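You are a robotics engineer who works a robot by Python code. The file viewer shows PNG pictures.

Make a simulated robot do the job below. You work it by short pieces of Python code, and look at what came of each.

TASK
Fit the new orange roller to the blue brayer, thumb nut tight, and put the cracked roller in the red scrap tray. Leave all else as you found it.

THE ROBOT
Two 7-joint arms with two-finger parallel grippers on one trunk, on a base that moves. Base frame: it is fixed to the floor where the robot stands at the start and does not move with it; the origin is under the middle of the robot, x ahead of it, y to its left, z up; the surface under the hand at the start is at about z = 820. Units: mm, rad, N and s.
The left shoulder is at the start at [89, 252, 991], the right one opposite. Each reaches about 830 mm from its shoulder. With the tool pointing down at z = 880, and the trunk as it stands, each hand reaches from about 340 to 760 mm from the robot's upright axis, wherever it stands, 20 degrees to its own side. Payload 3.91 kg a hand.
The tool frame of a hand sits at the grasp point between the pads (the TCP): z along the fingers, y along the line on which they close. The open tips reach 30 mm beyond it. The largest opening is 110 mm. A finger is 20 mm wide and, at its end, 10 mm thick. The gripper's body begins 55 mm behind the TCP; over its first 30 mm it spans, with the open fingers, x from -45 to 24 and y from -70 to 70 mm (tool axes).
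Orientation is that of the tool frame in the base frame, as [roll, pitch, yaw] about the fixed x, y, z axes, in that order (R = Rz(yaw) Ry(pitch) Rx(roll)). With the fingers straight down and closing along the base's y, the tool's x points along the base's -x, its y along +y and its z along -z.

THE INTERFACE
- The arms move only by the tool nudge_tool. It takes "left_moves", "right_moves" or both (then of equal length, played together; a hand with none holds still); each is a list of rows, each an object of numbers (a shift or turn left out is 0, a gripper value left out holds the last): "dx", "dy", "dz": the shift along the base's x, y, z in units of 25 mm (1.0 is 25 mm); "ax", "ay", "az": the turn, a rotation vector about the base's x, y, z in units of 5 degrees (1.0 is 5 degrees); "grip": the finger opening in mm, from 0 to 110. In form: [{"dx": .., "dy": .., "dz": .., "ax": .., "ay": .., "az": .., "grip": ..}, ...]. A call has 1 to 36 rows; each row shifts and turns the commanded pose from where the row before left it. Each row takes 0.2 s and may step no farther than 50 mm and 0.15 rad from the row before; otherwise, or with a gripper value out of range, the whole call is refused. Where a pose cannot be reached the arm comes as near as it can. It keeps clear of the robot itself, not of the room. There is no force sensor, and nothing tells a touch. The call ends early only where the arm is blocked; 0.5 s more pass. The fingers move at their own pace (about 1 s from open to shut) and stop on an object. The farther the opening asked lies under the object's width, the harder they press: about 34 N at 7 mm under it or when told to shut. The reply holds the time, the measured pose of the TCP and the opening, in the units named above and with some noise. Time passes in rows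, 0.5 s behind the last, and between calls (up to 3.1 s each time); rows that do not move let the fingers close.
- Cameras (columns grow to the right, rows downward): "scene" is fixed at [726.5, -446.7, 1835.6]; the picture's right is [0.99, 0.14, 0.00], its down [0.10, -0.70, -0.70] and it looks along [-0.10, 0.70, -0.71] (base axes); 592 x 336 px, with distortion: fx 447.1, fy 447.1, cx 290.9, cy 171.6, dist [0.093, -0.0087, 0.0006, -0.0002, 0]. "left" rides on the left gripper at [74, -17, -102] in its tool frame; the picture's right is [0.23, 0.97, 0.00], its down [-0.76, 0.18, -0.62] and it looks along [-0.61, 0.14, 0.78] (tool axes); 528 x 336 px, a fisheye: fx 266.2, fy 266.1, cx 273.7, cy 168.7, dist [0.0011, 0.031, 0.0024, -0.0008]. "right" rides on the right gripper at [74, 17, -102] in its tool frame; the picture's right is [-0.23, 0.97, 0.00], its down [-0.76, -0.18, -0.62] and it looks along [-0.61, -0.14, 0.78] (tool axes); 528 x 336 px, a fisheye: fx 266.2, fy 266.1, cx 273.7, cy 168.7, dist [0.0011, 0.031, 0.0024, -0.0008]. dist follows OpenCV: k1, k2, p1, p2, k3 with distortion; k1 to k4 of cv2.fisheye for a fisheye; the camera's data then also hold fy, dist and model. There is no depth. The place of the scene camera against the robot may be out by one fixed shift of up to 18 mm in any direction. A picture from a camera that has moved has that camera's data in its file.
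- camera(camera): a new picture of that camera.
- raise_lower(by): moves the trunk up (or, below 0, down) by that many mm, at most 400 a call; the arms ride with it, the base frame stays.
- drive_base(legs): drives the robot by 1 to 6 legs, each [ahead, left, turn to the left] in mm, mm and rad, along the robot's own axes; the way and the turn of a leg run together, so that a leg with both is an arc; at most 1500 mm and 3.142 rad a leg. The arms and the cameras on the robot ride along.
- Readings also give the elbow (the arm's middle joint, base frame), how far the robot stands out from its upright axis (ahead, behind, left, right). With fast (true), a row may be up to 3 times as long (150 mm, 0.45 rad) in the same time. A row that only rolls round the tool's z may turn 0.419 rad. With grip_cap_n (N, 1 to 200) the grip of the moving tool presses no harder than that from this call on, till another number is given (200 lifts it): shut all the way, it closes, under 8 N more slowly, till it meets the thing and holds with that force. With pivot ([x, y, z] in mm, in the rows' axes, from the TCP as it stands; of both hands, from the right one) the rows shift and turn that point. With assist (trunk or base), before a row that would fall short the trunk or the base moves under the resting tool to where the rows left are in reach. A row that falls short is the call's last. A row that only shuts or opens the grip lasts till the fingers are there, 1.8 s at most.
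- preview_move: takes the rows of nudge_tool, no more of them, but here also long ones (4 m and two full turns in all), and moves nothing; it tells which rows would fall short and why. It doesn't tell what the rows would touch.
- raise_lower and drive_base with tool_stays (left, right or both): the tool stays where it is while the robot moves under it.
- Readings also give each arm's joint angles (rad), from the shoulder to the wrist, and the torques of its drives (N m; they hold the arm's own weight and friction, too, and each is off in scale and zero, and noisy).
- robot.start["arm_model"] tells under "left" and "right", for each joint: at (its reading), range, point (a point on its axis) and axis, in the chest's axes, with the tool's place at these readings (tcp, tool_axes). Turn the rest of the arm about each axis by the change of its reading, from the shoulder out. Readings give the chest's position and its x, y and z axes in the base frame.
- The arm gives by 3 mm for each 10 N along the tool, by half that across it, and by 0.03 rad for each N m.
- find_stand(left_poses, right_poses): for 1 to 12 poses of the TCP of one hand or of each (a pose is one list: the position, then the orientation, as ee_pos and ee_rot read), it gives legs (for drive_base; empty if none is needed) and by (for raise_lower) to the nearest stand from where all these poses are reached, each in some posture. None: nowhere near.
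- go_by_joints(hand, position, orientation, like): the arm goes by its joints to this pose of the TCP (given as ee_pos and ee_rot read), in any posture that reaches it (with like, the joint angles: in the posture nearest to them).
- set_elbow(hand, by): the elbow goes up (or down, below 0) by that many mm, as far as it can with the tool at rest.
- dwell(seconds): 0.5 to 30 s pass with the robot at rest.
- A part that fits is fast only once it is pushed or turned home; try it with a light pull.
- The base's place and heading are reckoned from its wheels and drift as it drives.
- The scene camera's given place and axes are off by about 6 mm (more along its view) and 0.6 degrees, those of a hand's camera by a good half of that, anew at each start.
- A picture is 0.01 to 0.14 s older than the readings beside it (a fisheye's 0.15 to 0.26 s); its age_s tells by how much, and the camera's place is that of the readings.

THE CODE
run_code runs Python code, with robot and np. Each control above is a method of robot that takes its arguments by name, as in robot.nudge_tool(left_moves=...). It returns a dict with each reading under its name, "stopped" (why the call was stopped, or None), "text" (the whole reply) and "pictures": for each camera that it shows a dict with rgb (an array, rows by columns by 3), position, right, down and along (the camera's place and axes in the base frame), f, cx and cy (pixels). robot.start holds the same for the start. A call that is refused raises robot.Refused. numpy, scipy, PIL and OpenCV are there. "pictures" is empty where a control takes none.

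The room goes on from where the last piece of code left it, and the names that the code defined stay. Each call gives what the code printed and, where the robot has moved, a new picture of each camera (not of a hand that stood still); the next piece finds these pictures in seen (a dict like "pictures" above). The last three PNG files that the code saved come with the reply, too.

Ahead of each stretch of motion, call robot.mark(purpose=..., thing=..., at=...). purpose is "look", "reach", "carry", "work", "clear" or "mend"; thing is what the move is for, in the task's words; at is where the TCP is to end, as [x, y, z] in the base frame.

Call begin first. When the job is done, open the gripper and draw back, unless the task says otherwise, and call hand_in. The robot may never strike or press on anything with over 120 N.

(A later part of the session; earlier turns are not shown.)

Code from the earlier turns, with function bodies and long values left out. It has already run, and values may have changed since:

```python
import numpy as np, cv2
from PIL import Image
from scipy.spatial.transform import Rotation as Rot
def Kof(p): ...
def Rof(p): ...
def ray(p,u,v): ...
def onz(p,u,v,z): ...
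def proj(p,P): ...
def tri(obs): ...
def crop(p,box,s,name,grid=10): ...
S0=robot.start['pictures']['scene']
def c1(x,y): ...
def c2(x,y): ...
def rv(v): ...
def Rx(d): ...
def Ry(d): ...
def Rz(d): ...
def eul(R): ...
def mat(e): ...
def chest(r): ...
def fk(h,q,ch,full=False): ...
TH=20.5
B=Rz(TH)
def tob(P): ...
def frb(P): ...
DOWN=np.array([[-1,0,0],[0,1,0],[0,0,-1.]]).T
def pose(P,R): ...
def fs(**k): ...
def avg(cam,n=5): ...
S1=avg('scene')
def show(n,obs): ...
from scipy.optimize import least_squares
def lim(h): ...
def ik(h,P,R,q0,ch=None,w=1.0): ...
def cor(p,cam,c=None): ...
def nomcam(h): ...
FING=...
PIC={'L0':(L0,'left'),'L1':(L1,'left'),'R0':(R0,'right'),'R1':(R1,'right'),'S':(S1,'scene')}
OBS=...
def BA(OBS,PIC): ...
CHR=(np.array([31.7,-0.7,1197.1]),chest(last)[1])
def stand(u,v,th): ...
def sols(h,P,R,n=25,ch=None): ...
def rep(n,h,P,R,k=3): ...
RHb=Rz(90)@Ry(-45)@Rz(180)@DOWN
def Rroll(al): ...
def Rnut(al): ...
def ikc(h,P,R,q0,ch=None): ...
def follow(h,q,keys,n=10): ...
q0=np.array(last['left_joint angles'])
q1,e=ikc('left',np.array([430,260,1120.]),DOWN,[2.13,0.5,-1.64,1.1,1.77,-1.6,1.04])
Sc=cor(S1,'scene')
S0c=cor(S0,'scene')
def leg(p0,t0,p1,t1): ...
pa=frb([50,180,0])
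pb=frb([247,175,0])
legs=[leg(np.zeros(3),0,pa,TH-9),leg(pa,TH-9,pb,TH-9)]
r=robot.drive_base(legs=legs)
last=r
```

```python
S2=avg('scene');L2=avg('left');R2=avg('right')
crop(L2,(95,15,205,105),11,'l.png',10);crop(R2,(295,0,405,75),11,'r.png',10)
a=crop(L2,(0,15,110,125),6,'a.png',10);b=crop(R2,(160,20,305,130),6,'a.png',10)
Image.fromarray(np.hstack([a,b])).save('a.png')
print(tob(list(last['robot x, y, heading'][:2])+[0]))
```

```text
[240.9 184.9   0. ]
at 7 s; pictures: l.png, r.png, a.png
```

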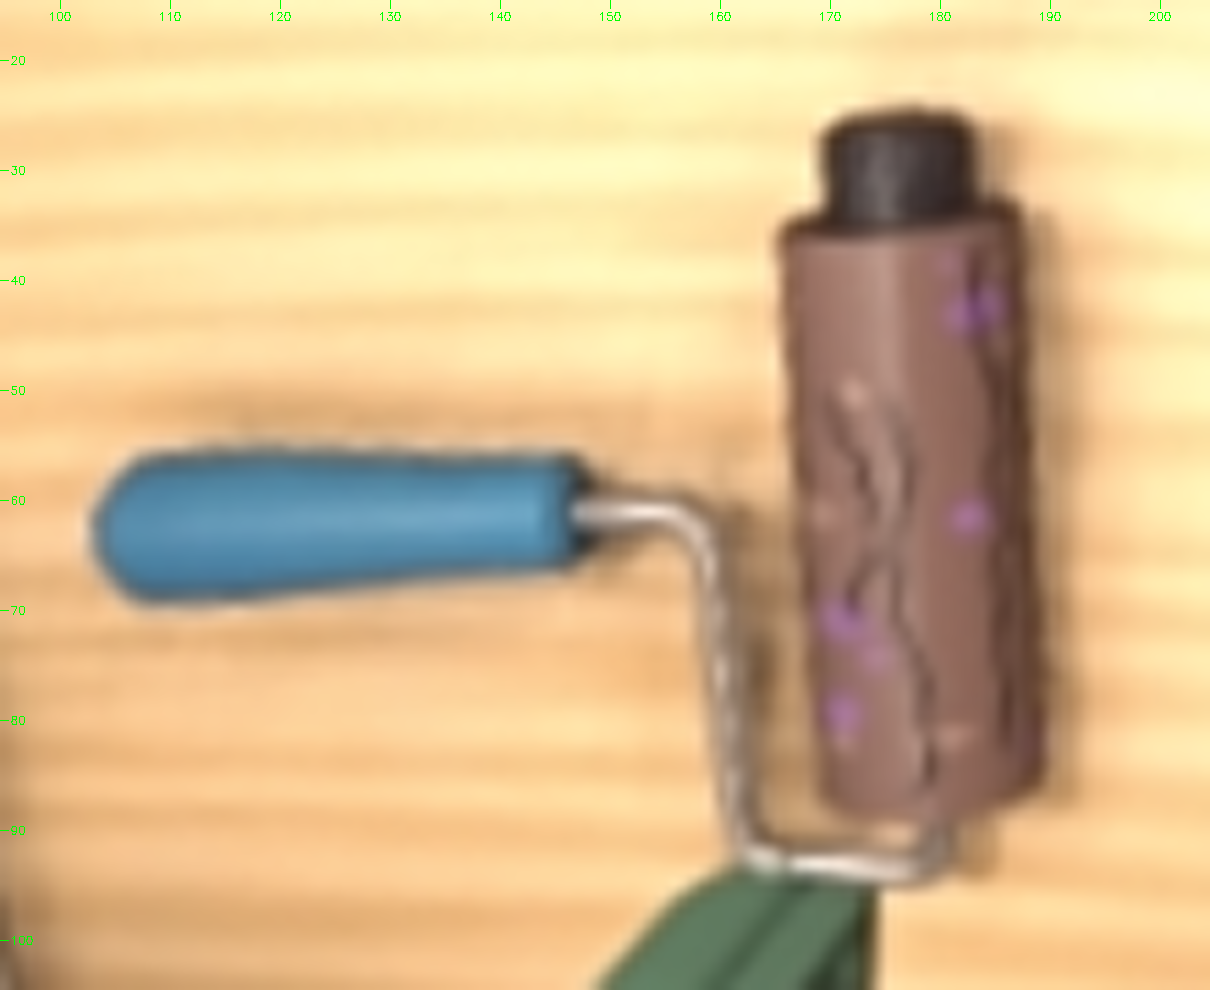

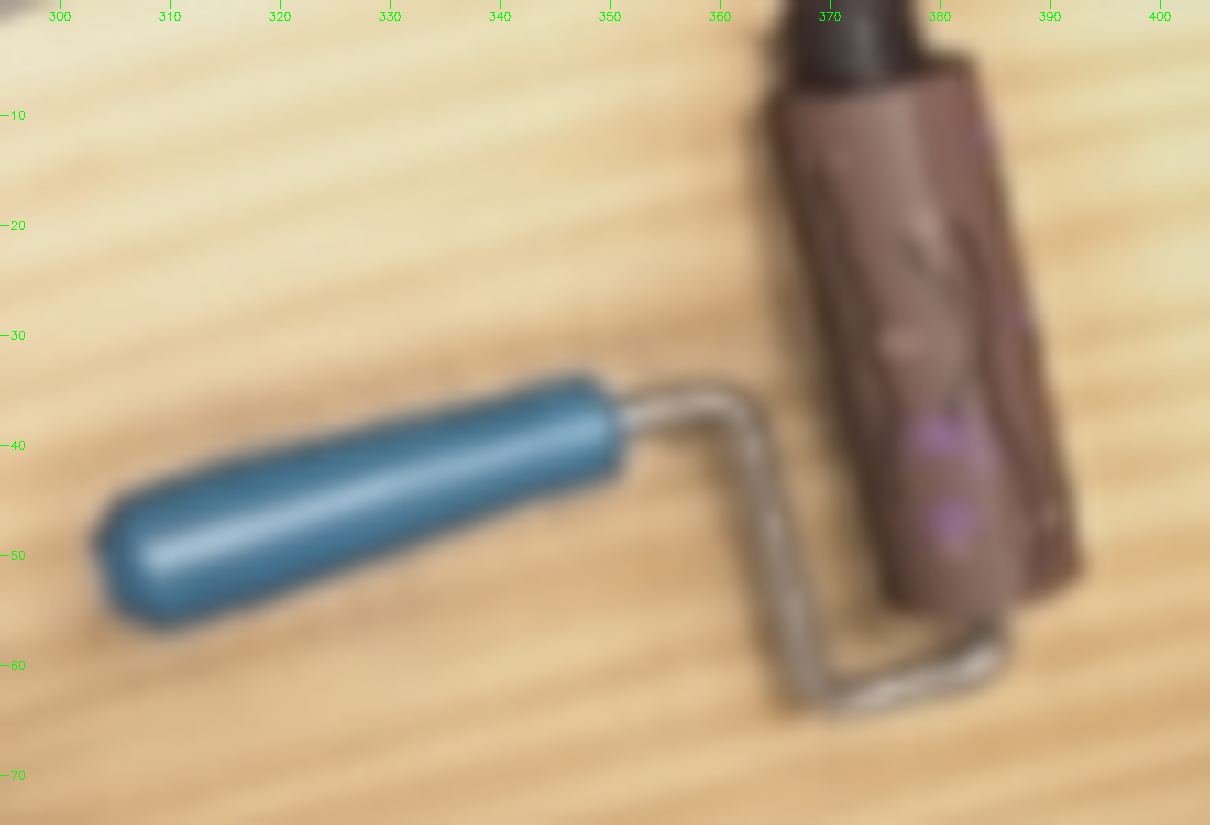

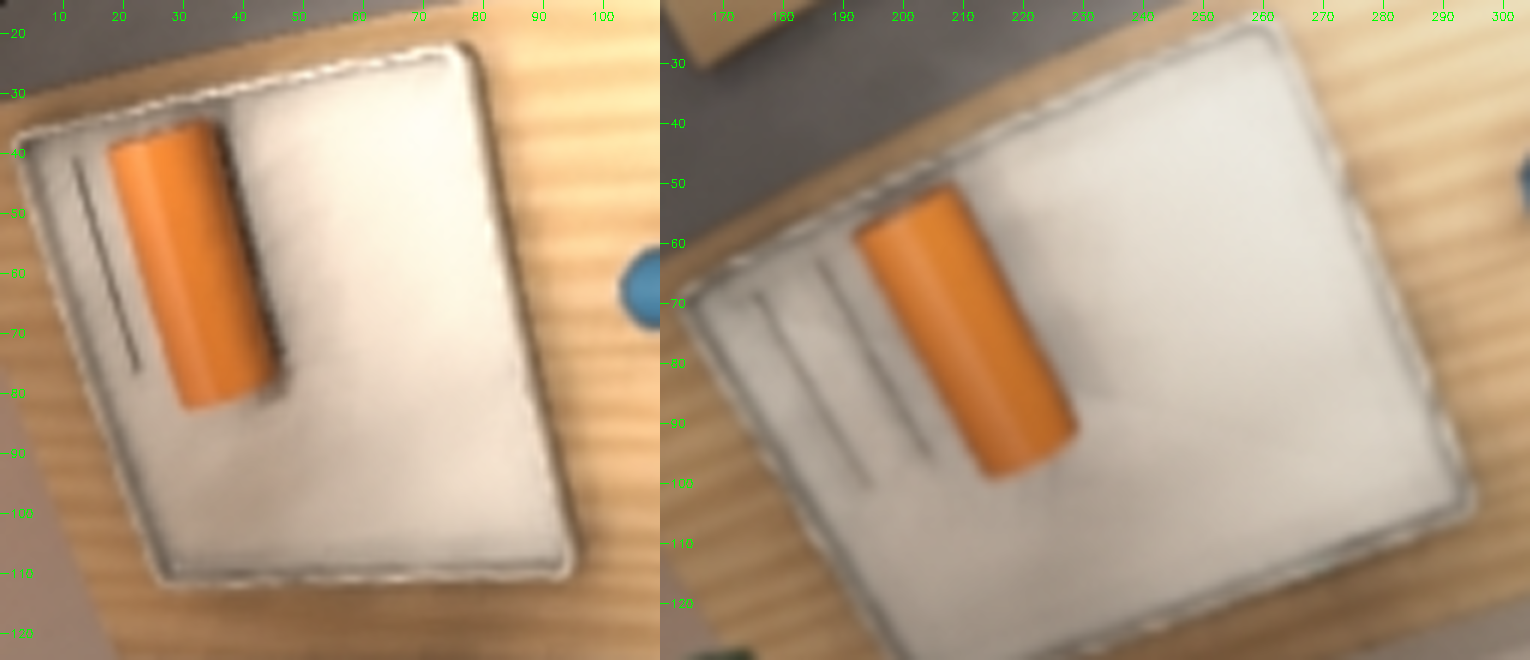

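```python
L2c=cor(L2,'left');R2c=cor(R2,'right')
show('stem',[(L2c,158.7,61),(R2c,362.2,35.5)])
show('bend2',[(L2c,162,92.5),(R2c,369.3,63.7)])
show('bend3',[(L2c,179.7,93.5),(R2c,385.8,59.5)])
show('hfront',[(L2c,146.5,61.1),(R2c,350,38)])
show('hend',[(L2c,109.5,62.5),(R2c,309.3,50.3)])
show('purple spot',[(L2c,171,79.5),(R2c,381,47)])
show('purple spot2',[(L2c,171,71),(R2c,380,39.2)])
show('roll near',[(L2c,176.3,34),(R2c,373.7,5.8)])
show('roll far',[(L2c,179.3,86.3),(R2c,383.8,52.8)])
show('or near',[(L2c,26,36.6),(R2c,200,54.3)])
show('or far',[(L2c,38.3,80.3),(R2c,221.7,95.3)])
show('trayNW',[(L2c,76.5,22.5),(R2c,261.5,23)])
show('trayNE',[(L2c,94.7,110),(R2c,294.5,104)])
show('traySW',[(L2c,2,37.5),(R2c,163,69)])
for uv in [(186,62.5),(205,96),(175,67.5),(194.5,101)]: print('rib',tob(onz(R2c,*uv,825)))
def width(p,a,b,z):
    o,d1=ray(p,*a);_,d2=ray(p,*b);X=onz(p,(a[0]+b[0])/2,(a[1]+b[1])/2,z);return round(np.arccos(d1@d2)*np.linalg.norm(X-o),1),tob(X)
for a,b in [((145,55.7),(145,66.5)),((135,55.7),(135,67)),((125,55.3),(125,68.2)),((112,55.5),(112,69.5)),((165.3,37),(187.3,35)),((169.2,30),(183.4,29))]: print(width(L2c,a,b,837))
print(tob(onz(L2c,176,25,839)),tob(onz(L2c,176.3,34,839)))
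```

```text
stem base [669.1 525.5 839.3] bench [810.8 257.9 839.3] [1.73, 1.73]
bend2 base [728.6 548.2 839.7] bench [874.4 258.3 839.7] [1.3, 1.3]
bend3 base [715.9 583.5 841.4] bench [875.  295.9 841.4] [1.02, 1.02]
hfront base [677.3 501.2 838.4] bench [809.9 232.2 838.4] [0.99, 0.99]
hend base [708.3 420.5 833.5] bench [810.7 145.8 833.5] [1.04, 1.04]
purple spot base [687.  562.6 856.4] bench [840.5 286.4 856.4] [0.77, 0.77]
purple spot2 base [671.1 558.2 856.6] bench [824.1 287.8 856.6] [0.79, 0.79]
roll near base [607.2 543.3 840.9] bench [759.  296.2 840.9] [0.4, 0.4]
roll far base [702.7 578.  838.7] bench [860.6 295.3 838.7] [0.61, 0.61]
or near base [707.5 199.4 842.7] bench [732.5 -61.  842.7] [0.87, 0.87]
or far base [803.5 235.1 840.9] bench [834.9 -61.1 840.9] [0.55, 0.55]
trayNW base [651.5 325.4 828.6] bench [724.2  76.6 828.6] [1.92, 1.92]
trayNE base [834.1 393.7 828.4] bench [919.1  76.7 828.4] [0.11, 0.11]
traySW base [733.7 107.7 833. ] bench [ 724.9 -156.   833. ] [1.4, 1.4]
rib [ 738.2 -104.2  825. ]
rib [ 826.6 -103.   825. ]
rib [ 737.  -132.8  825. ]
rib [ 827.4 -131.9  825. ]
(np.float64(20.6), array([809.2, 228.5, 837. ]))
(np.float64(21.8), array([808.9, 206.9, 837. ]))
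(np.float64(25.1), array([808.8, 184.5, 837. ]))
(np.float64(27.7), array([808.9, 154.2, 837. ]))
(np.float64(39.2), array([763. , 294.7, 837. ]))
(np.float64(25.1), array([751.1, 295.2, 837. ]))
[742.6 295.6 839. ] [758.9 295.6 839. ]
at 7 s; pictures: none, as the robot has not moved
```

```python
def meas(r,h): return np.array(r[h+'_ee_pos'],float),mat(r[h+'_ee_rot'])
def still(n=6):
    rs=[robot.camera(camera='scene') for i in range(n)]
    return rs
r=robot.camera(camera='scene');print(list(r.keys()))
CMD={h:meas(last,h) for h in ('left','right')}
GR={'left':110,'right':110}
def dense(P0,R0,keys,blend):
    Ps=[np.array(P0,float)];Rs=[R0];G=[]
    for k in keys: Ps.append(np.array(k[0],float));Rs.append(k[1])
    pts=[];
    for i in range(len(keys)):
        w=Rot.from_matrix(Rs[i+1]@Rs[i].T).as_rotvec();n=max(2,int(max(np.linalg.norm(Ps[i+1]-Ps[i]),np.linalg.norm(w)*300)/1.0))
        for t in np.linspace(0,1,n+1)[(0 if i==0 else 1):]:
            q=Rot.from_matrix(rv(w*t)@Rs[i]).as_quat()
            if pts and q@pts[-1][3:7]<0:q=-q
            pts.append(np.r_[Ps[i]+(Ps[i+1]-Ps[i])*t,q,i+t])
    A=np.array(pts)
    if blend and len(keys)>1:
        k=int(blend);E=np.vstack([np.repeat(A[:1],k,0),A,np.repeat(A[-1:],k,0)])
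        ker=np.ones(k+1)/(k+1);A=np.stack([np.convolve(E[:,j],ker,'valid') for j in range(8)],1)
    return A
def plan(h,keys,v=40,w=.13,blend=40,n=None,grip=None,gspan=(0,1),ease=2.0,start=None):
    P0,R0=start or CMD[h];A=dense(P0,R0,keys,blend);Q=Rot.from_quat(A[:,3:7])
    ds=np.maximum(np.linalg.norm(np.diff(A[:,:3],axis=0),axis=1)/v,(Q[1:]*Q[:-1].inv()).magnitude()/w)+1e-9
    s=np.r_[0,np.cumsum(ds)];T=s[-1]
    N=n or max(1,int(np.ceil(T+ease)))
    e=min(max(ease,1e-3),N/2);tt=np.linspace(0,N,N*50+1);vel=np.minimum(1,np.minimum(tt,N-tt)/e+1e-6);c=np.r_[0,np.cumsum((vel[1:]+vel[:-1])/2)];c=c/c[-1]*T
    si=c[::50];X=np.stack([np.interp(si,s,A[:,j]) for j in range(8)],1)
    rows=[];Pp,Rp=P0,R0
    for i in range(1,N+1):
        P=X[i,:3];R=Rot.from_quat(X[i,3:7]).as_matrix();d=(P-Pp)/25;a=np.degrees(Rot.from_matrix(R@Rp.T).as_rotvec())/5
        row=dict(zip(('dx','dy','dz','ax','ay','az'),map(float,np.r_[d,a])))
        if grip is not None:
            if i/N>=gspan[0]: row['grip']=float(grip)
        rows.append(row);Pp,Rp=P,R
    return rows
def apply(h,rows):
    P,R=CMD[h]
    for w in rows:
        P=P+25*np.array([w.get(k,0) for k in('dx','dy','dz')]);R=rv(np.radians(5*np.array([w.get(k,0) for k in('ax','ay','az')])))@R
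        if 'grip' in w: GR[h]=w['grip']
    CMD[h]=(P,R)
def pad(l,r):
    n=max(len(l or []),len(r or []));k={}
    if l: k['left_moves']=l+[{'dx':0.}]*(n-len(l))
    if r: k['right_moves']=r+[{'dx':0.}]*(n-len(r))
    return k
def prev(l=None,r=None): 
    t=robot.preview_move(**pad(l,r))['text'];print(len(l or []),len(r or []),t);return t
def status(res):
    for h in ('left','right'):
        P,R=meas(res,h)
        print(h,'bench',tob(P),'err',tob(P-CMD[h][0]),'deg',np.degrees(B.T@Rot.from_matrix(R@CMD[h][1].T).as_rotvec()),'grip',res[h+'_grip_width'],'q',np.round(res[h+'_joint angles'],2).tolist(),'tau',res[h+'_joint torques'],'elbow',tob(res[h+'_elbow']))
    print('t',res['time_s'],'stopped',res['stopped'],'chest',res['chest position'])
def go(l=None,r=None,**kw):
    global last
    res=robot.nudge_tool(**pad(l,r),**kw);last=res
    if l: apply('left',l)
    if r: apply('right',r)
    status(res)
    if res['stopped'] or 'short' in res['text']: print(res['text'])
    return res
def mark(p,t,at): robot.mark(purpose=p,thing=t,at=[float(x) for x in at])
RHw=B@RHb;PH=frb([810,198,851.5])
rows=plan('right',[(PH-55*RHw[:,2]+[0,0,8],RHw)],grip=55)
t=prev(r=rows)
```

```text
['stopped', 'text', 'taken', 'pictures']
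0 15 every row is in reach
at 7 s; pictures: scene
```

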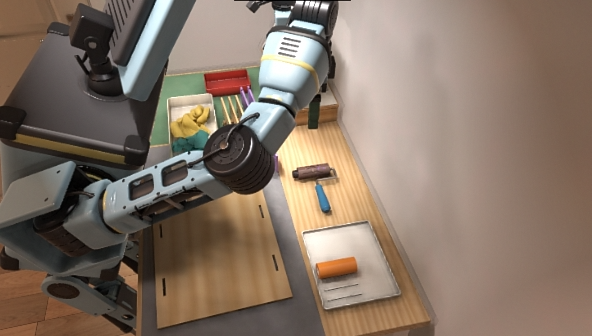

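```python
mark('reach','blue brayer handle',PH)
res=go(r=rows)
R3=avg('right',4);R3c=cor(R3,'right')
im=R3['rgb'].copy()
def ov(p,pts,name,box=None,s=3,grid=20):
    box=box or (0,0,p['rgb'].shape[1],p['rgb'].shape[0]);a=crop(p,box,s,name,grid)
    for L in pts:
        uv=(proj(p,L)-box[:2]+.5)*s
        if len(uv)==1: cv2.circle(a,tuple(int(round(x)) for x in uv[0]),3,(255,0,0),-1)
        else: cv2.polylines(a,[(uv*16).round().astype(np.int32)],False,(255,0,0),1,cv2.LINE_AA,4)
    Image.fromarray(a).save(name);return a
ov(R3c,[[frb([810,v,836+(v-208)*.05]) for v in range(132,259,6)],[frb([810,213,836])]],'r.png');
```

```text
left bench [ 751.2  463.6 1201.1] err [ 1.1  0.9 -0.6] deg [-0.1  0.  -0. ] grip 109.9 q [-0.09, 2.35, 0.58, 1.69, 2.26, -1.48, 0.49] tau [11.81, 9.56, 6.88, -4.49, 0.08, 0.13, 0.01] elbow [ 488.3  627.9 1400.4]
right bench [811.6 158.8 899.9] err [ 1.6 -0.3  1.5] deg [ 0.3 -0.1  0.4] grip 54.8 q [1.63, 0.18, -1.52, 1.03, -1.11, 0.96, -1.15] tau [20.12, -2.13, 7.23, 1.36, 0.45, -0.21, 0.11] elbow [ 562.9 -150.  1088.6]
t 10.7 stopped None chest [193.3, 262.8, 1195.2]
at 11 s; pictures: scene, right, r.png
```

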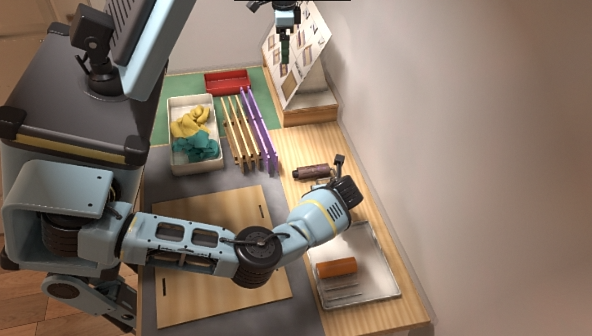

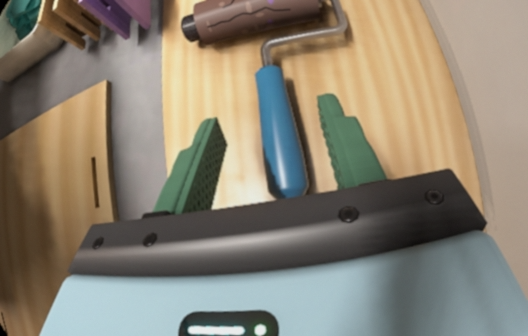

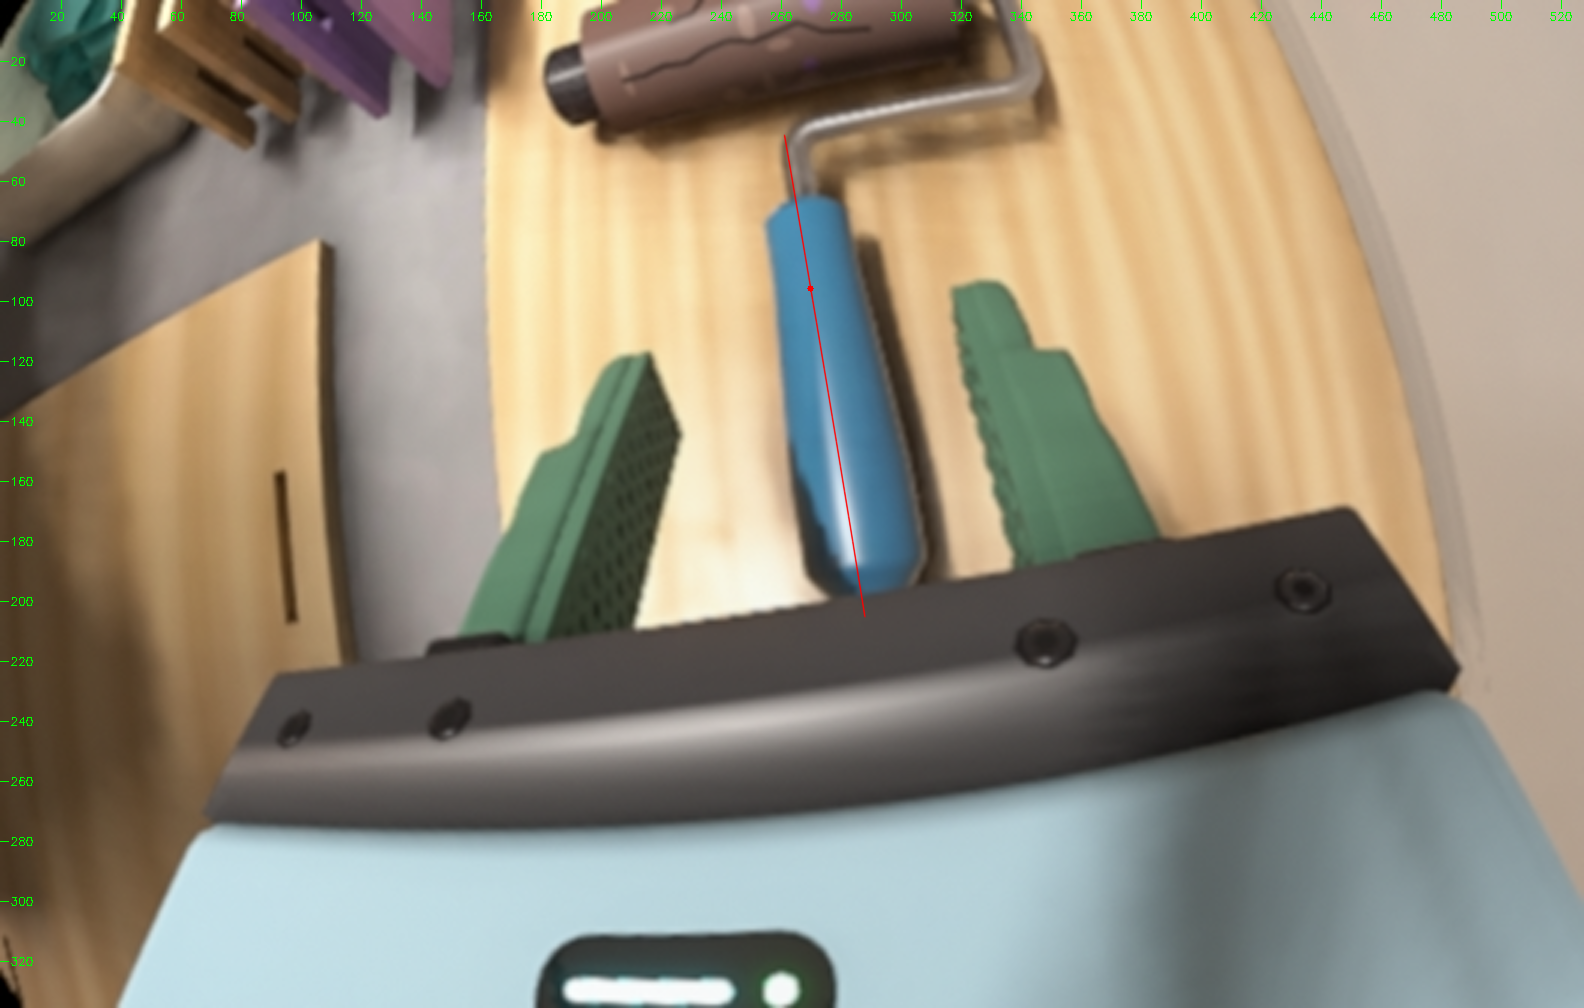

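```python
crop(R3,(170,0,360,100),7,'r.png',10);crop(R3,(230,100,330,210),7,'a.png',10)
```

```text
at 11 s; pictures: r.png, a.png
```

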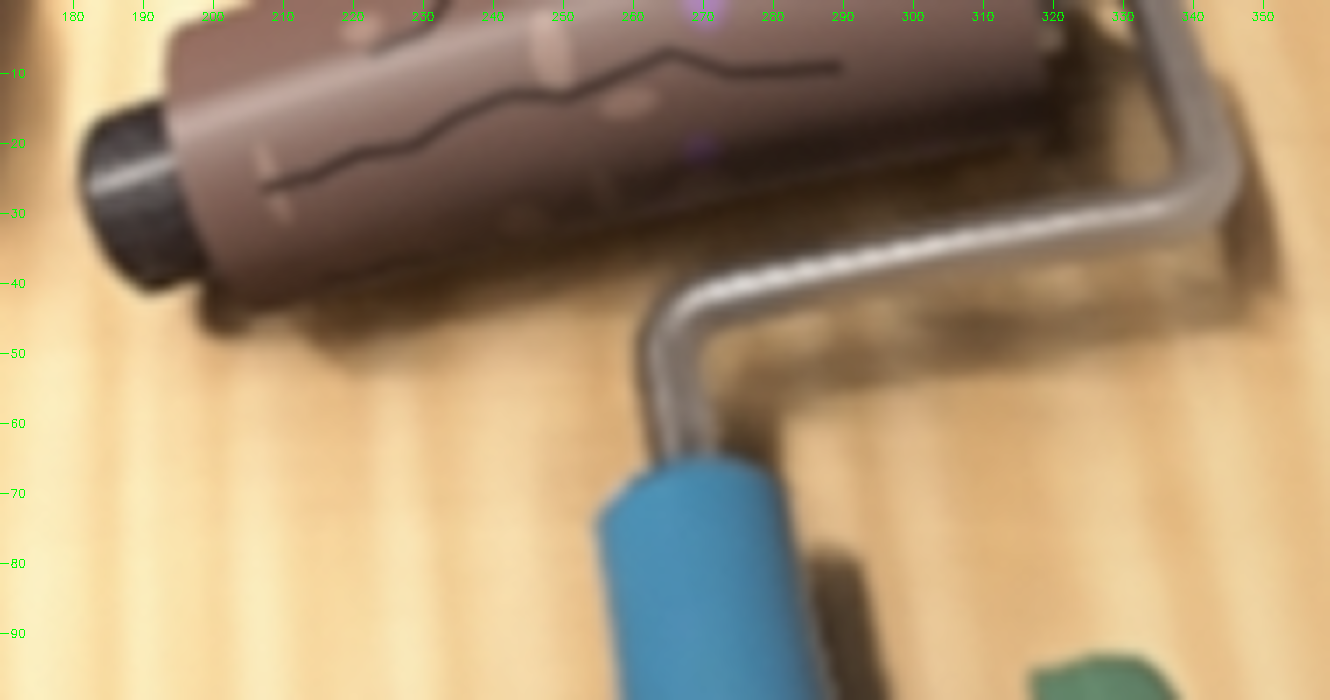

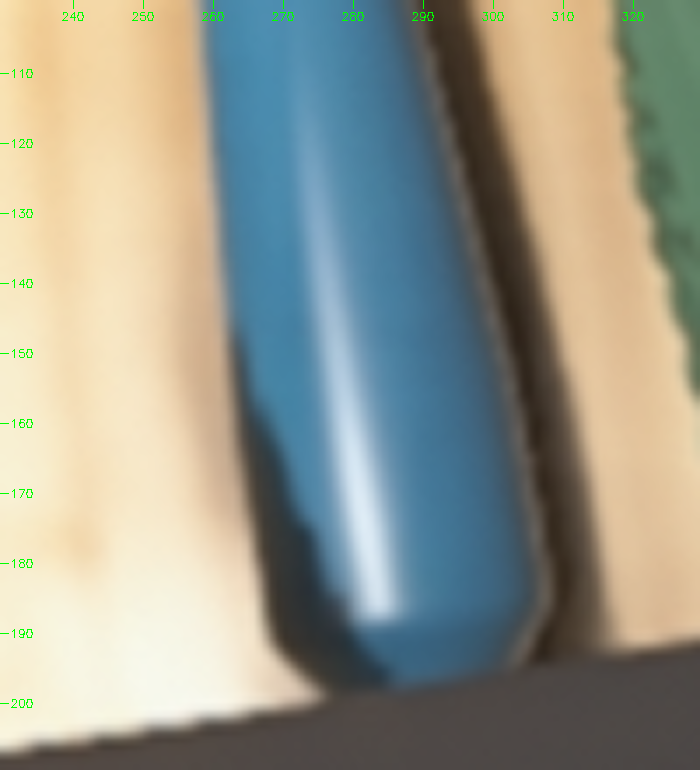

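```python
PIC.update({'L2':(L2,'left'),'R2':(R2,'right'),'R3':(R3,'right')})
OBS.update({'stem2':dict(L2=(158.7,61),R2=(362.2,35.5),R3=(264,43.7)),
'bend22':dict(L2=(162,92.5),R2=(369.3,63.7),R3=(344.3,28.3)),
'bend32':dict(L2=(179.7,93.5),R2=(385.8,59.5)),
'spot':dict(L2=(171,79.5),R2=(381,47)),'spot2':dict(L2=(171,71),R2=(380,39.2),R3=(270,0)),
'hend2':dict(L2=(108,62.6),R2=(308,50.5),R3=(288,188)),
'rn':dict(L2=(176.3,34),R2=(373.7,5.8)),'rf':dict(L2=(179.3,86.3),R2=(383.8,52.8)),
'on':dict(L2=(26,36.6),R2=(200,54.3)),'of':dict(L2=(38.3,80.3),R2=(221.7,95.3)),
'tNE':dict(L2=(94.7,110),R2=(294.5,104))})
FING+= [('right',(10,-27.4),(216,117.5)),('right',(-10,-27.4),(226.3,144.5)),('right',(10,27.4),(317,95.5))]
PT=BA(OBS,PIC)
for n,X in PT.items(): print(n,tob(X))
R3c=cor(R3,'right')
for a,b in [((255,74),(281,70)),((258,104),(288,99)),((262,140),(299,134)),((267.5,186),(308,180))]: print(width(R3c,a,b,836))
```

```text
left [ 1.5 -0.3  0.2] [0.09, -0.32, 0.23]
right [3.3 2.4 2.6] [0.45, 0.2, 0.29]
scene [ 0.9 -9.4  2.2] [-0.23, -0.17, 0.62]
g [-0.4  1.1 -0.2] rms 0.5088427427974361
bNE [643.7 287.5 823.2]
s1a [627.8 153.9 824.7]
s1b [627.1 204.8 822.3]
s2a [635.5 -27.7 826.3]
s2b [633.8  22.1 826.3]
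bSE [ 659.3 -107.5  824.7]
mat [ 712.9 -220.6  818.2]
nut [749.  297.8 839.3]
bend2 [877.7 263.2 836.1]
stem [816.3 259.6 836.5]
hend [814.5 148.4 832.1]
purple [675.7 321.  904.9]
purple2 [701.  323.2 903.6]
orface [735.7 -61.1 842.7]
stem2 [812.4 258.3 838.4]
bend22 [877.7 258.7 838.8]
bend32 [876.7 296.4 840.7]
spot [842.  286.9 855.9]
spot2 [825.  288.1 855.7]
hend2 [812.1 143.2 833.4]
rn [760.2 296.6 840.1]
rf [862.3 295.9 838. ]
on [734.2 -62.8 839.9]
of [837.4 -63.  838.4]
tNE [921.7  76.1 826.9]
(np.float64(20.3), array([811.8, 233. , 836. ]))
(np.float64(22.6), array([811.9, 207.8, 836. ]))
(np.float64(26.8), array([813.1, 179.9, 836. ]))
(np.float64(28.6), array([813. , 146.6, 836. ]))
at 11 s; pictures: none, as the robot has not moved
```

```python
CMD['right']=(CMD['right'][0]+frb([1.2,0,1.1]),rv(B@np.radians([.2,0,.25]))@CMD['right'][1])
PH=frb([812.2,199.5,852])
mark('reach','blue brayer handle',PH)
rows=plan('right',[(PH,RHw)],v=20,grip=40)+[{'grip':0.},{'dx':0.}]
res=go(r=rows)
```

```text
left bench [ 751.4  463.6 1200.8] err [ 1.3  0.9 -0.9] deg [0. 0. 0.] grip 109.9 q [-0.09, 2.35, 0.58, 1.69, 2.26, -1.48, 0.49] tau [12.18, 9.06, 6.97, -4.27, 0.08, 0.02, -0.03] elbow [ 488.3  627.9 1400.4]
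right bench [811.6 199.4 850.7] err [-0.6 -0.1 -1.3] deg [-0.1  0.  -0.2] grip 23.9 q [1.56, 0.04, -1.53, 0.85, -1.13, 0.92, -1.21] tau [19.99, -2.71, 5.96, 2.19, 0.45, -0.13, 0.11] elbow [ 565.4 -101.6 1068.2]
t 13.0 stopped None chest [193.4, 262.9, 1195.2]
at 13 s; pictures: scene, right
```

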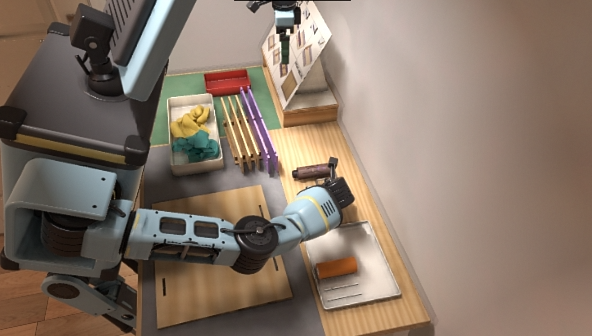

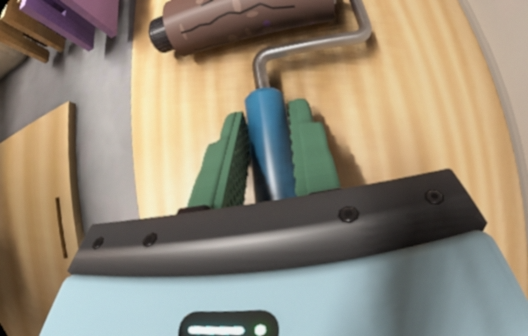

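```python
R4=avg('right',3);GRASP=meas(last,'right')
ro=np.array(list(last['robot x, y, heading'][:2])+[0.]);RB=Rz(np.degrees(last['robot x, y, heading'][2]))
def frr(P): return ro+RB@np.array(P,float)
def tor(P): return RB.T@(np.array(P,float)-ro)
PN=frr([440,-40,980]);RN=RB@Rnut(75)
rows=plan('right',[(PH+[0,0,75],RHw),(PN,RN)],v=30,w=.12,blend=60)
BP=np.array([[60,-68,77],[60,69,77],[33,69,50],[-57,0,-34],[-45,70,-55],[-45,-70,-55],[24,70,-85],[-45,70,-85],[0,20,30],[74,17,-102]],float)
def sim(h,rows):
    P,R=CMD[h];out=[]
    for w in rows:
        P=P+25*np.array([w.get(k,0) for k in('dx','dy','dz')]);R=rv(np.radians(5*np.array([w.get(k,0) for k in('ax','ay','az')])))@R;out.append((P,R))
    return out
print([int((P+BP@R.T)[:,2].min()) for P,R in sim('right',rows)])
t=prev(r=rows)
if 'every row' in t:
    mark('carry','blue brayer',PN);res=go(r=rows)
```

```text
[838, 860, 890, 908, 910, 911, 909, 904, 899, 895, 892, 890, 890, 890, 892, 894, 898, 903, 908, 910]
0 20 every row is in reach
left bench [ 751.3  463.5 1200.8] err [ 1.2  0.8 -0.9] deg [-0.1  0.  -0. ] grip 109.9 q [-0.09, 2.35, 0.58, 1.69, 2.26, -1.48, 0.49] tau [12.26, 10.05, 6.96, -4.31, 0.13, 0.04, 0.03] elbow [ 488.3  627.9 1400.4]
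right bench [670.8  82.3 978.3] err [ 0.   0.4 -1.7] deg [-0.2  0.2  0.2] grip 0.3 q [1.09, 0.83, -1.2, 1.98, -0.46, 0.25, -0.16] tau [10.98, 2.66, 7.19, 4.09, 0.3, 0.2, 0.03] elbow [ 392.1 -322.4 1011.8]
t 17.3 stopped None chest [193.4, 262.8, 1195.2]
at 17 s; pictures: scene, right
```

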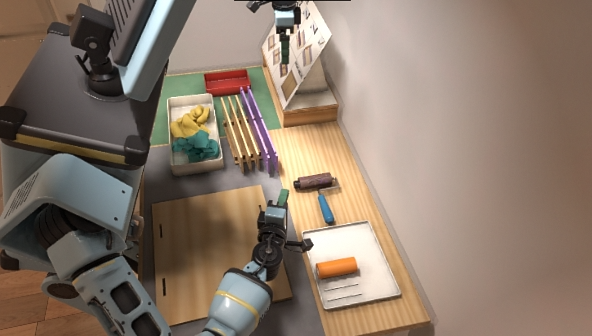

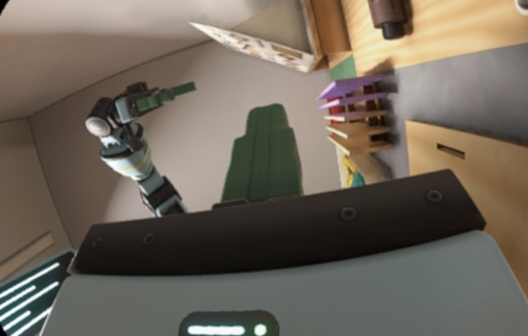

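```python
S5=avg('scene');L5=avg('left');R5=avg('right')
a=crop(R4,(200,70,360,215),6,'a.png',10)
b=crop(L5,(70,0,215,110),8,'l.png',10)
c=crop(R5,(75,65,205,165),7,'r.png',10);d=crop(S5,(245,165,345,265),7,'r.png',10)
Image.fromarray(np.hstack([c,d])).save('r.png')
```

```text
at 17 s; pictures: a.png, l.png, r.png
```

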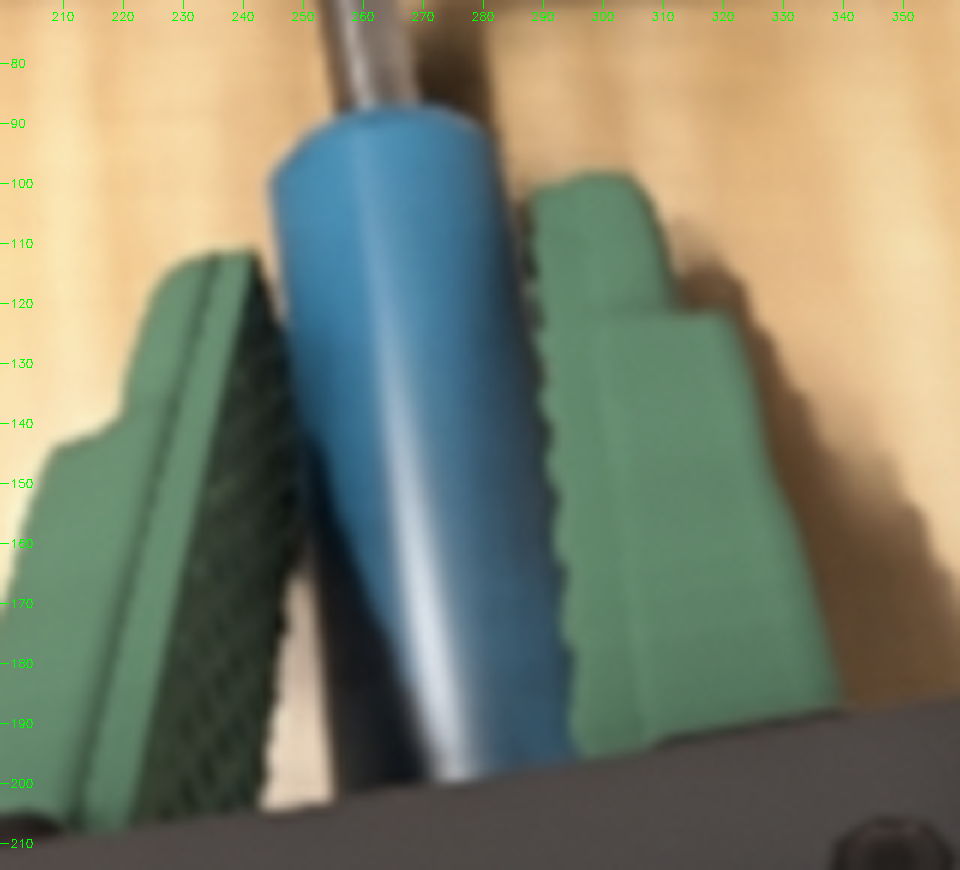

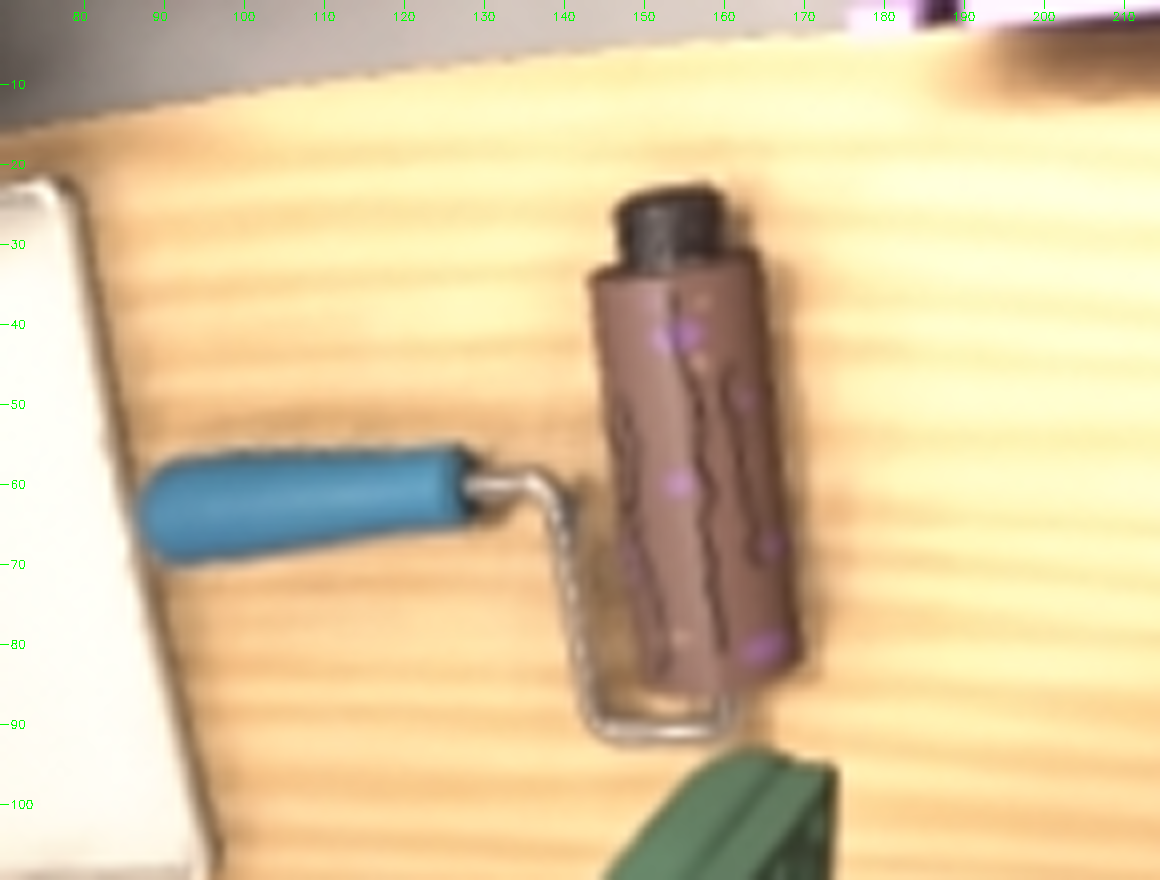

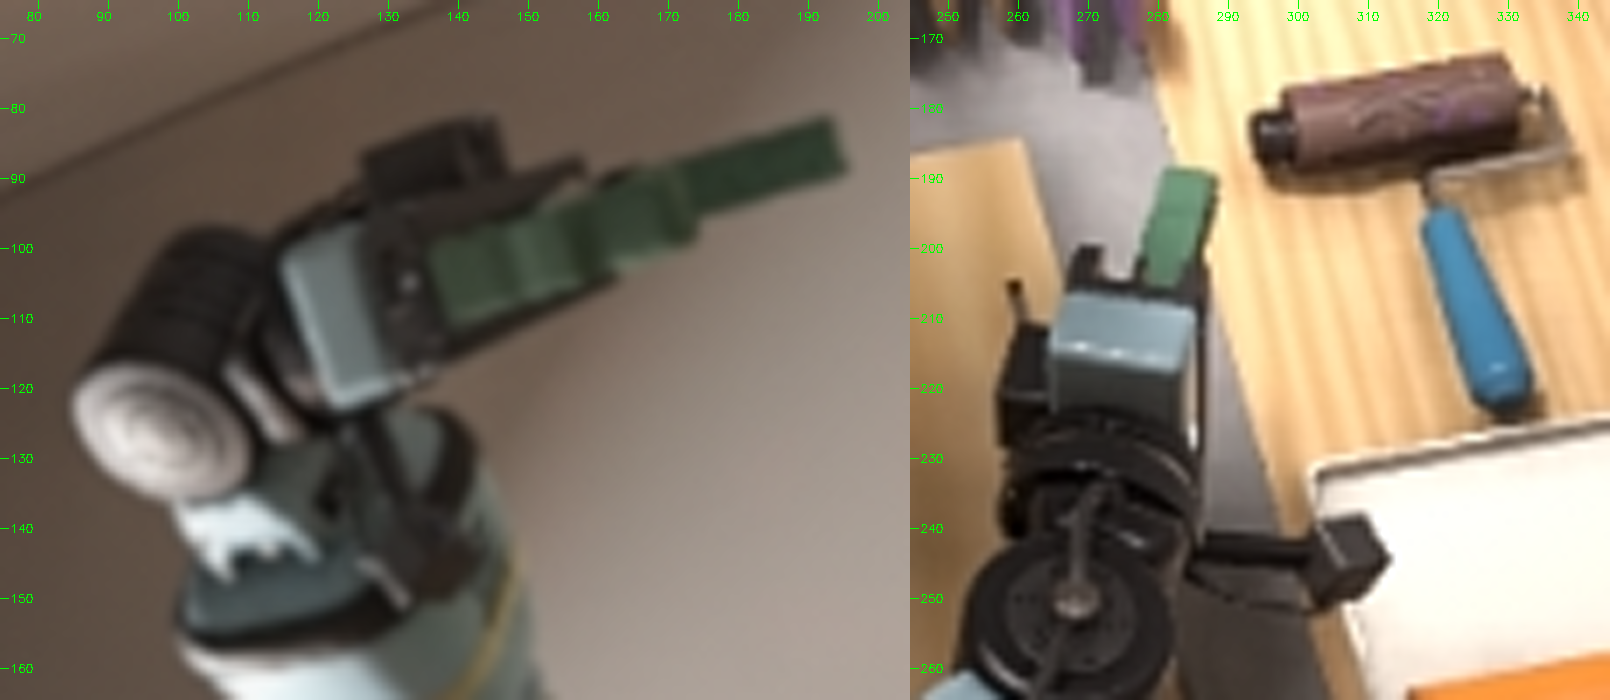

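```python
L5c=cor(L5,'left');S5c=cor(S5,'scene');R5c=cor(R5,'right');R4c=cor(R4,'right')
for n,uv,z in [('stem',(139.3,59.7),838.4),('bend2',(144,91),838.8),('bend3',(160.5,91),840),('hend',(91,63.3),833.4),('hfront',(126.5,60.2),837.5),('rn',(153.6,32),840),('rf',(160.2,83.5),840)]: print(n,tob(onz(L5c,*uv,z)))
# profile of the handle from R3 (blue mask)
def prof(p,u0,vs):
    im=p['rgb'].astype(np.float32);bl=im[:,:,2]-im[:,:,0]
    from scipy.ndimage import map_coordinates
    for v in vs:
        z=833.4+(v-143)*.043;us=np.arange(-22,22,.1);P=np.array([frb([u0+u,v,z]) for u in us]);uv=proj(p,P)
        b=map_coordinates(bl,[uv[:,1],uv[:,0]],order=1);m=np.where(b>-10)[0]
        if len(m): print(v,round(us[m[-1]]-us[m[0]],1),round((us[m[-1]]+us[m[0]])/2,1),end=' | ')
    print()
prof(R3c,812,range(230,140,-5));prof(R4c,812,range(230,205,-4))
def boxl(P,R,lo,hi):
    c=[[x,y,z] for x in(lo[0],hi[0]) for y in(lo[1],hi[1]) for z in(lo[2],hi[2])];c=P+np.array(c)@R.T
    return [[c[i],c[j]] for i in range(8) for j in range(i) if bin(i^j).count('1')==1]
P,R=meas(last,'right');a=ov(S5c,boxl(P,R,(-24,-55,-120),(24,55,-55))+boxl(P,R,(-45,-25,-120),(-24,25,-75))+boxl(P,R,(-10,-10,-10),(10,10,30)),'a.png',(245,175,325,260),11,10)
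P,R=meas(last,'left');b=ov(R5c,boxl(P,R,(-24,-55,-120),(24,55,-55))+boxl(P,R,(-45,-25,-120),(-24,25,-75))+boxl(P,R,(-10,-65,-10),(10,65,30)),'r.png',(95,70,200,140),11,10)
crop(S1,(170,40,260,150),9,'s1.png',10);
```

```text
stem [808.2 217.5 838.4]
bend2 [873.3 219.  838.8]
bend3 [872.7 255.9 840. ]
hend [811.4  99.3 833.4]
hfront [808.4 188.7 837.5]
rn [756.  252.9 840. ]
rf [856.9 257.1 840. ]
230 20.9 -0.2 | 225 21.0 -0.2 | 220 21.4 0.0 | 215 21.9 0.2 | 210 22.4 0.1 | 205 23.2 0.0 | 200 23.7 0.1 | 195 24.7 0.2 | 190 25.3 0.2 | 185 26.0 0.0 | 180 26.6 0.0 | 175 26.9 0.1 | 170 27.4 0.4 | 165 27.8 0.6 | 160 27.2 0.8 | 155 27.0 0.9 | 150 26.9 1.0 | 145 26.5 1.0 | 
230 21.2 -1.2 | 226 42.9 -0.5 | 222 43.9 -0.0 | 218 43.9 -0.0 | 214 43.9 -0.0 | 210 43.9 -0.0 | 206 43.9 -0.0 |
at 17 s; pictures: a.png, r.png, s1.png
```

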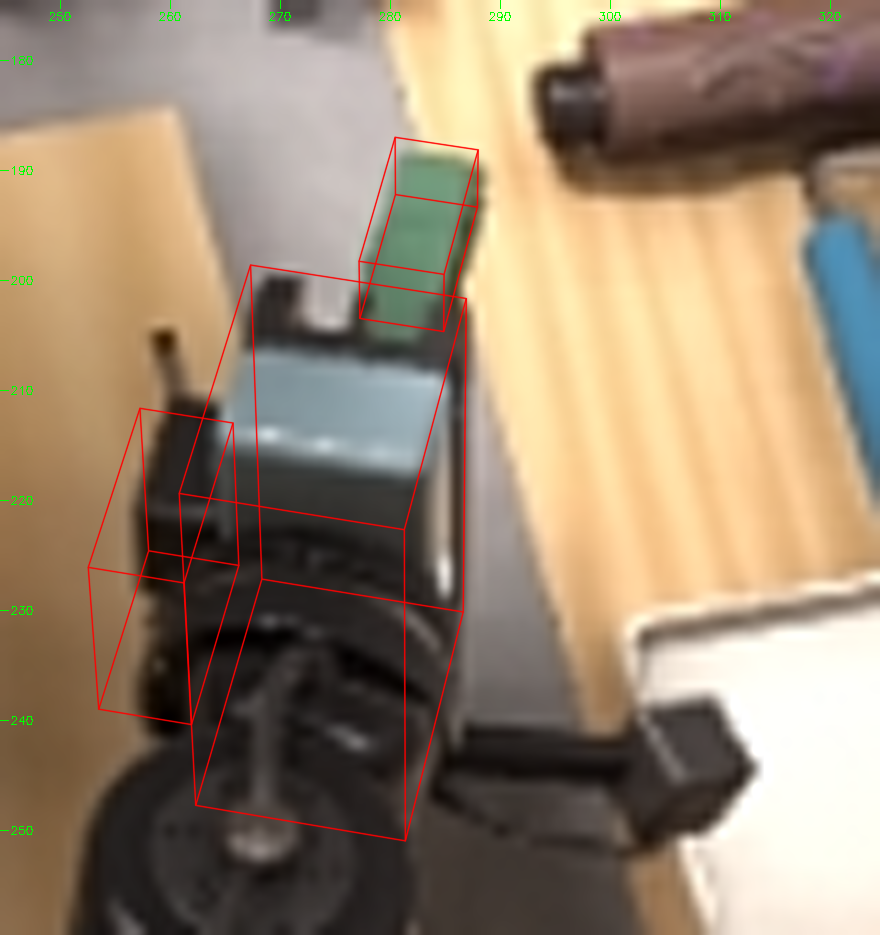

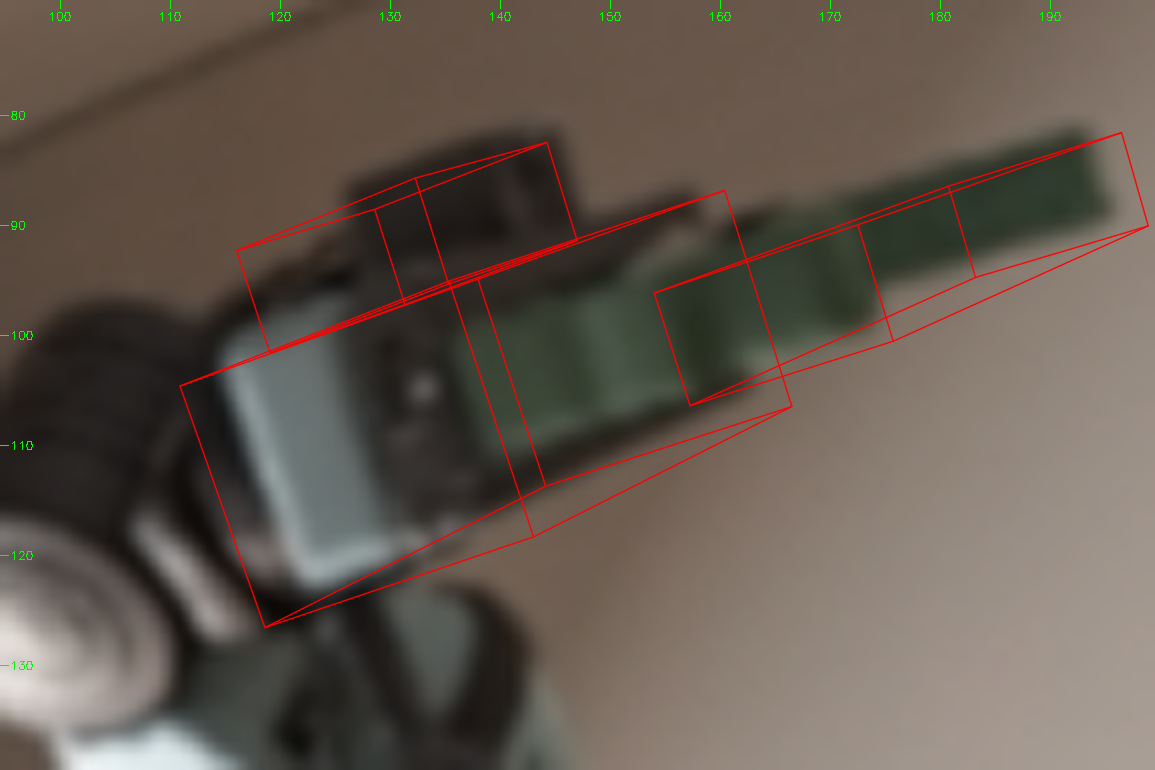

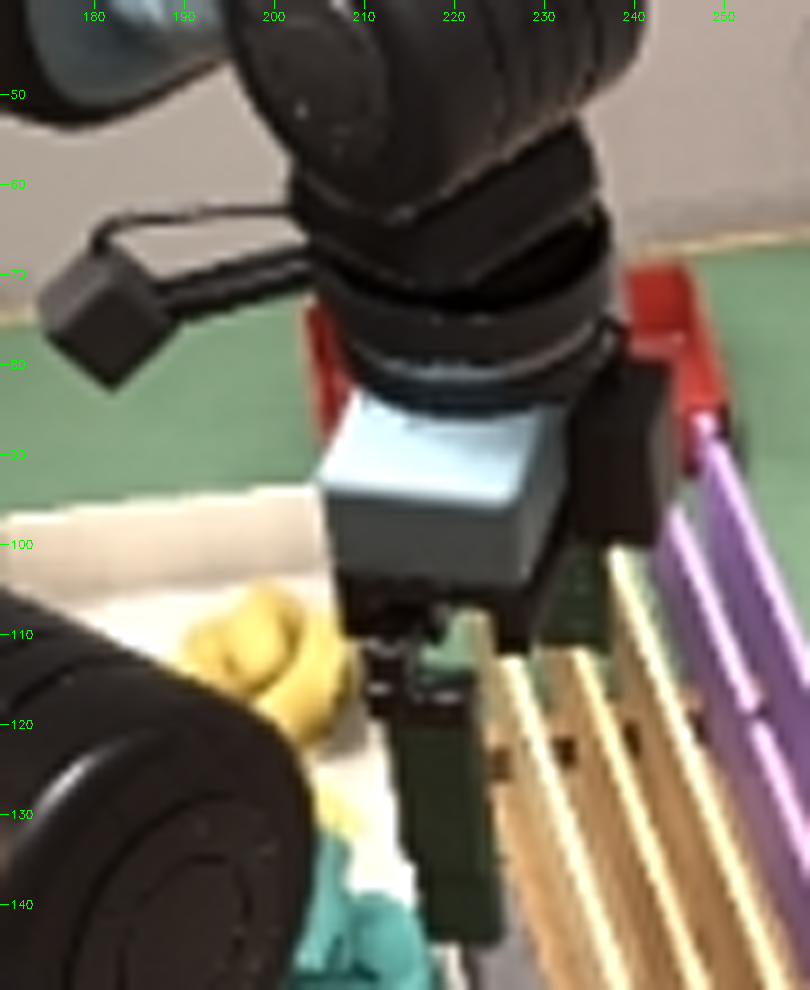

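```python
def RHof(t,yaw): return B@Rz(90+yaw)@Ry(-t)@Rz(180)@DOWN
RHw=RHof(55,2.0);PH=frb([809.6,179.5,847.7])
pre=PH-30*RHw[:,2]+[0,0,22]
rows=plan('right',[(pre,RHw)],v=30,w=.13,grip=50)
BG=np.array([[-45,70,-55],[-45,-70,-55],[24,70,-85],[-45,70,-85],[10,35,30],[-10,35,30],[-10,-35,30],[74,17,-102]],float)
print([int((P+BG@R.T)[:,2].min()) for P,R in sim('right',rows)])
t=prev(r=rows)
if 'every row' in t:
    mark('mend','blue brayer handle',PH);res=go(r=rows)
    R6=avg('right',4);R6c=cor(R6,'right')
    def hp(vp,du=0): return frb(np.array([808.2,217.5,0])+Rz(2)@np.array([du,vp-258.3,833.4+(vp-143)*.043]))
    ov(R6c,[[hp(v) for v in range(132,259,6)]+[hp(258.3),hp(258.3,65.3)],[hp(232)],[hp(218)]],'r.png',(150,0,400,220),5,10);
```

```text
[907, 900, 891, 883, 877, 872, 869, 866, 865, 865, 866, 867, 870, 869, 865, 862, 861]
0 17 every row is in reach
left bench [ 751.4  463.5 1200.9] err [ 1.3  0.8 -0.8] deg [0. 0. 0.] grip 109.9 q [-0.09, 2.36, 0.58, 1.69, 2.25, -1.48, 0.49] tau [12.24, 8.86, 7.14, -4.15, 0.1, 0.08, 0.05] elbow [ 487.8  625.7 1398.8]
right bench [809.4 157.5 886.3] err [-1.   2.6 -0.6] deg [-0.2 -0.2 -0.1] grip 50.1 q [1.48, 0.18, -1.34, 0.95, -1.08, 1.02, -1.35] tau [20.05, -1.58, 6.23, 2.94, 0.57, -0.29, 0.16] elbow [ 549.7 -149.  1055.2]
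t 21.0 stopped None chest [193.2, 263.3, 1197.3]
at 21 s; pictures: scene, right, r.png
```

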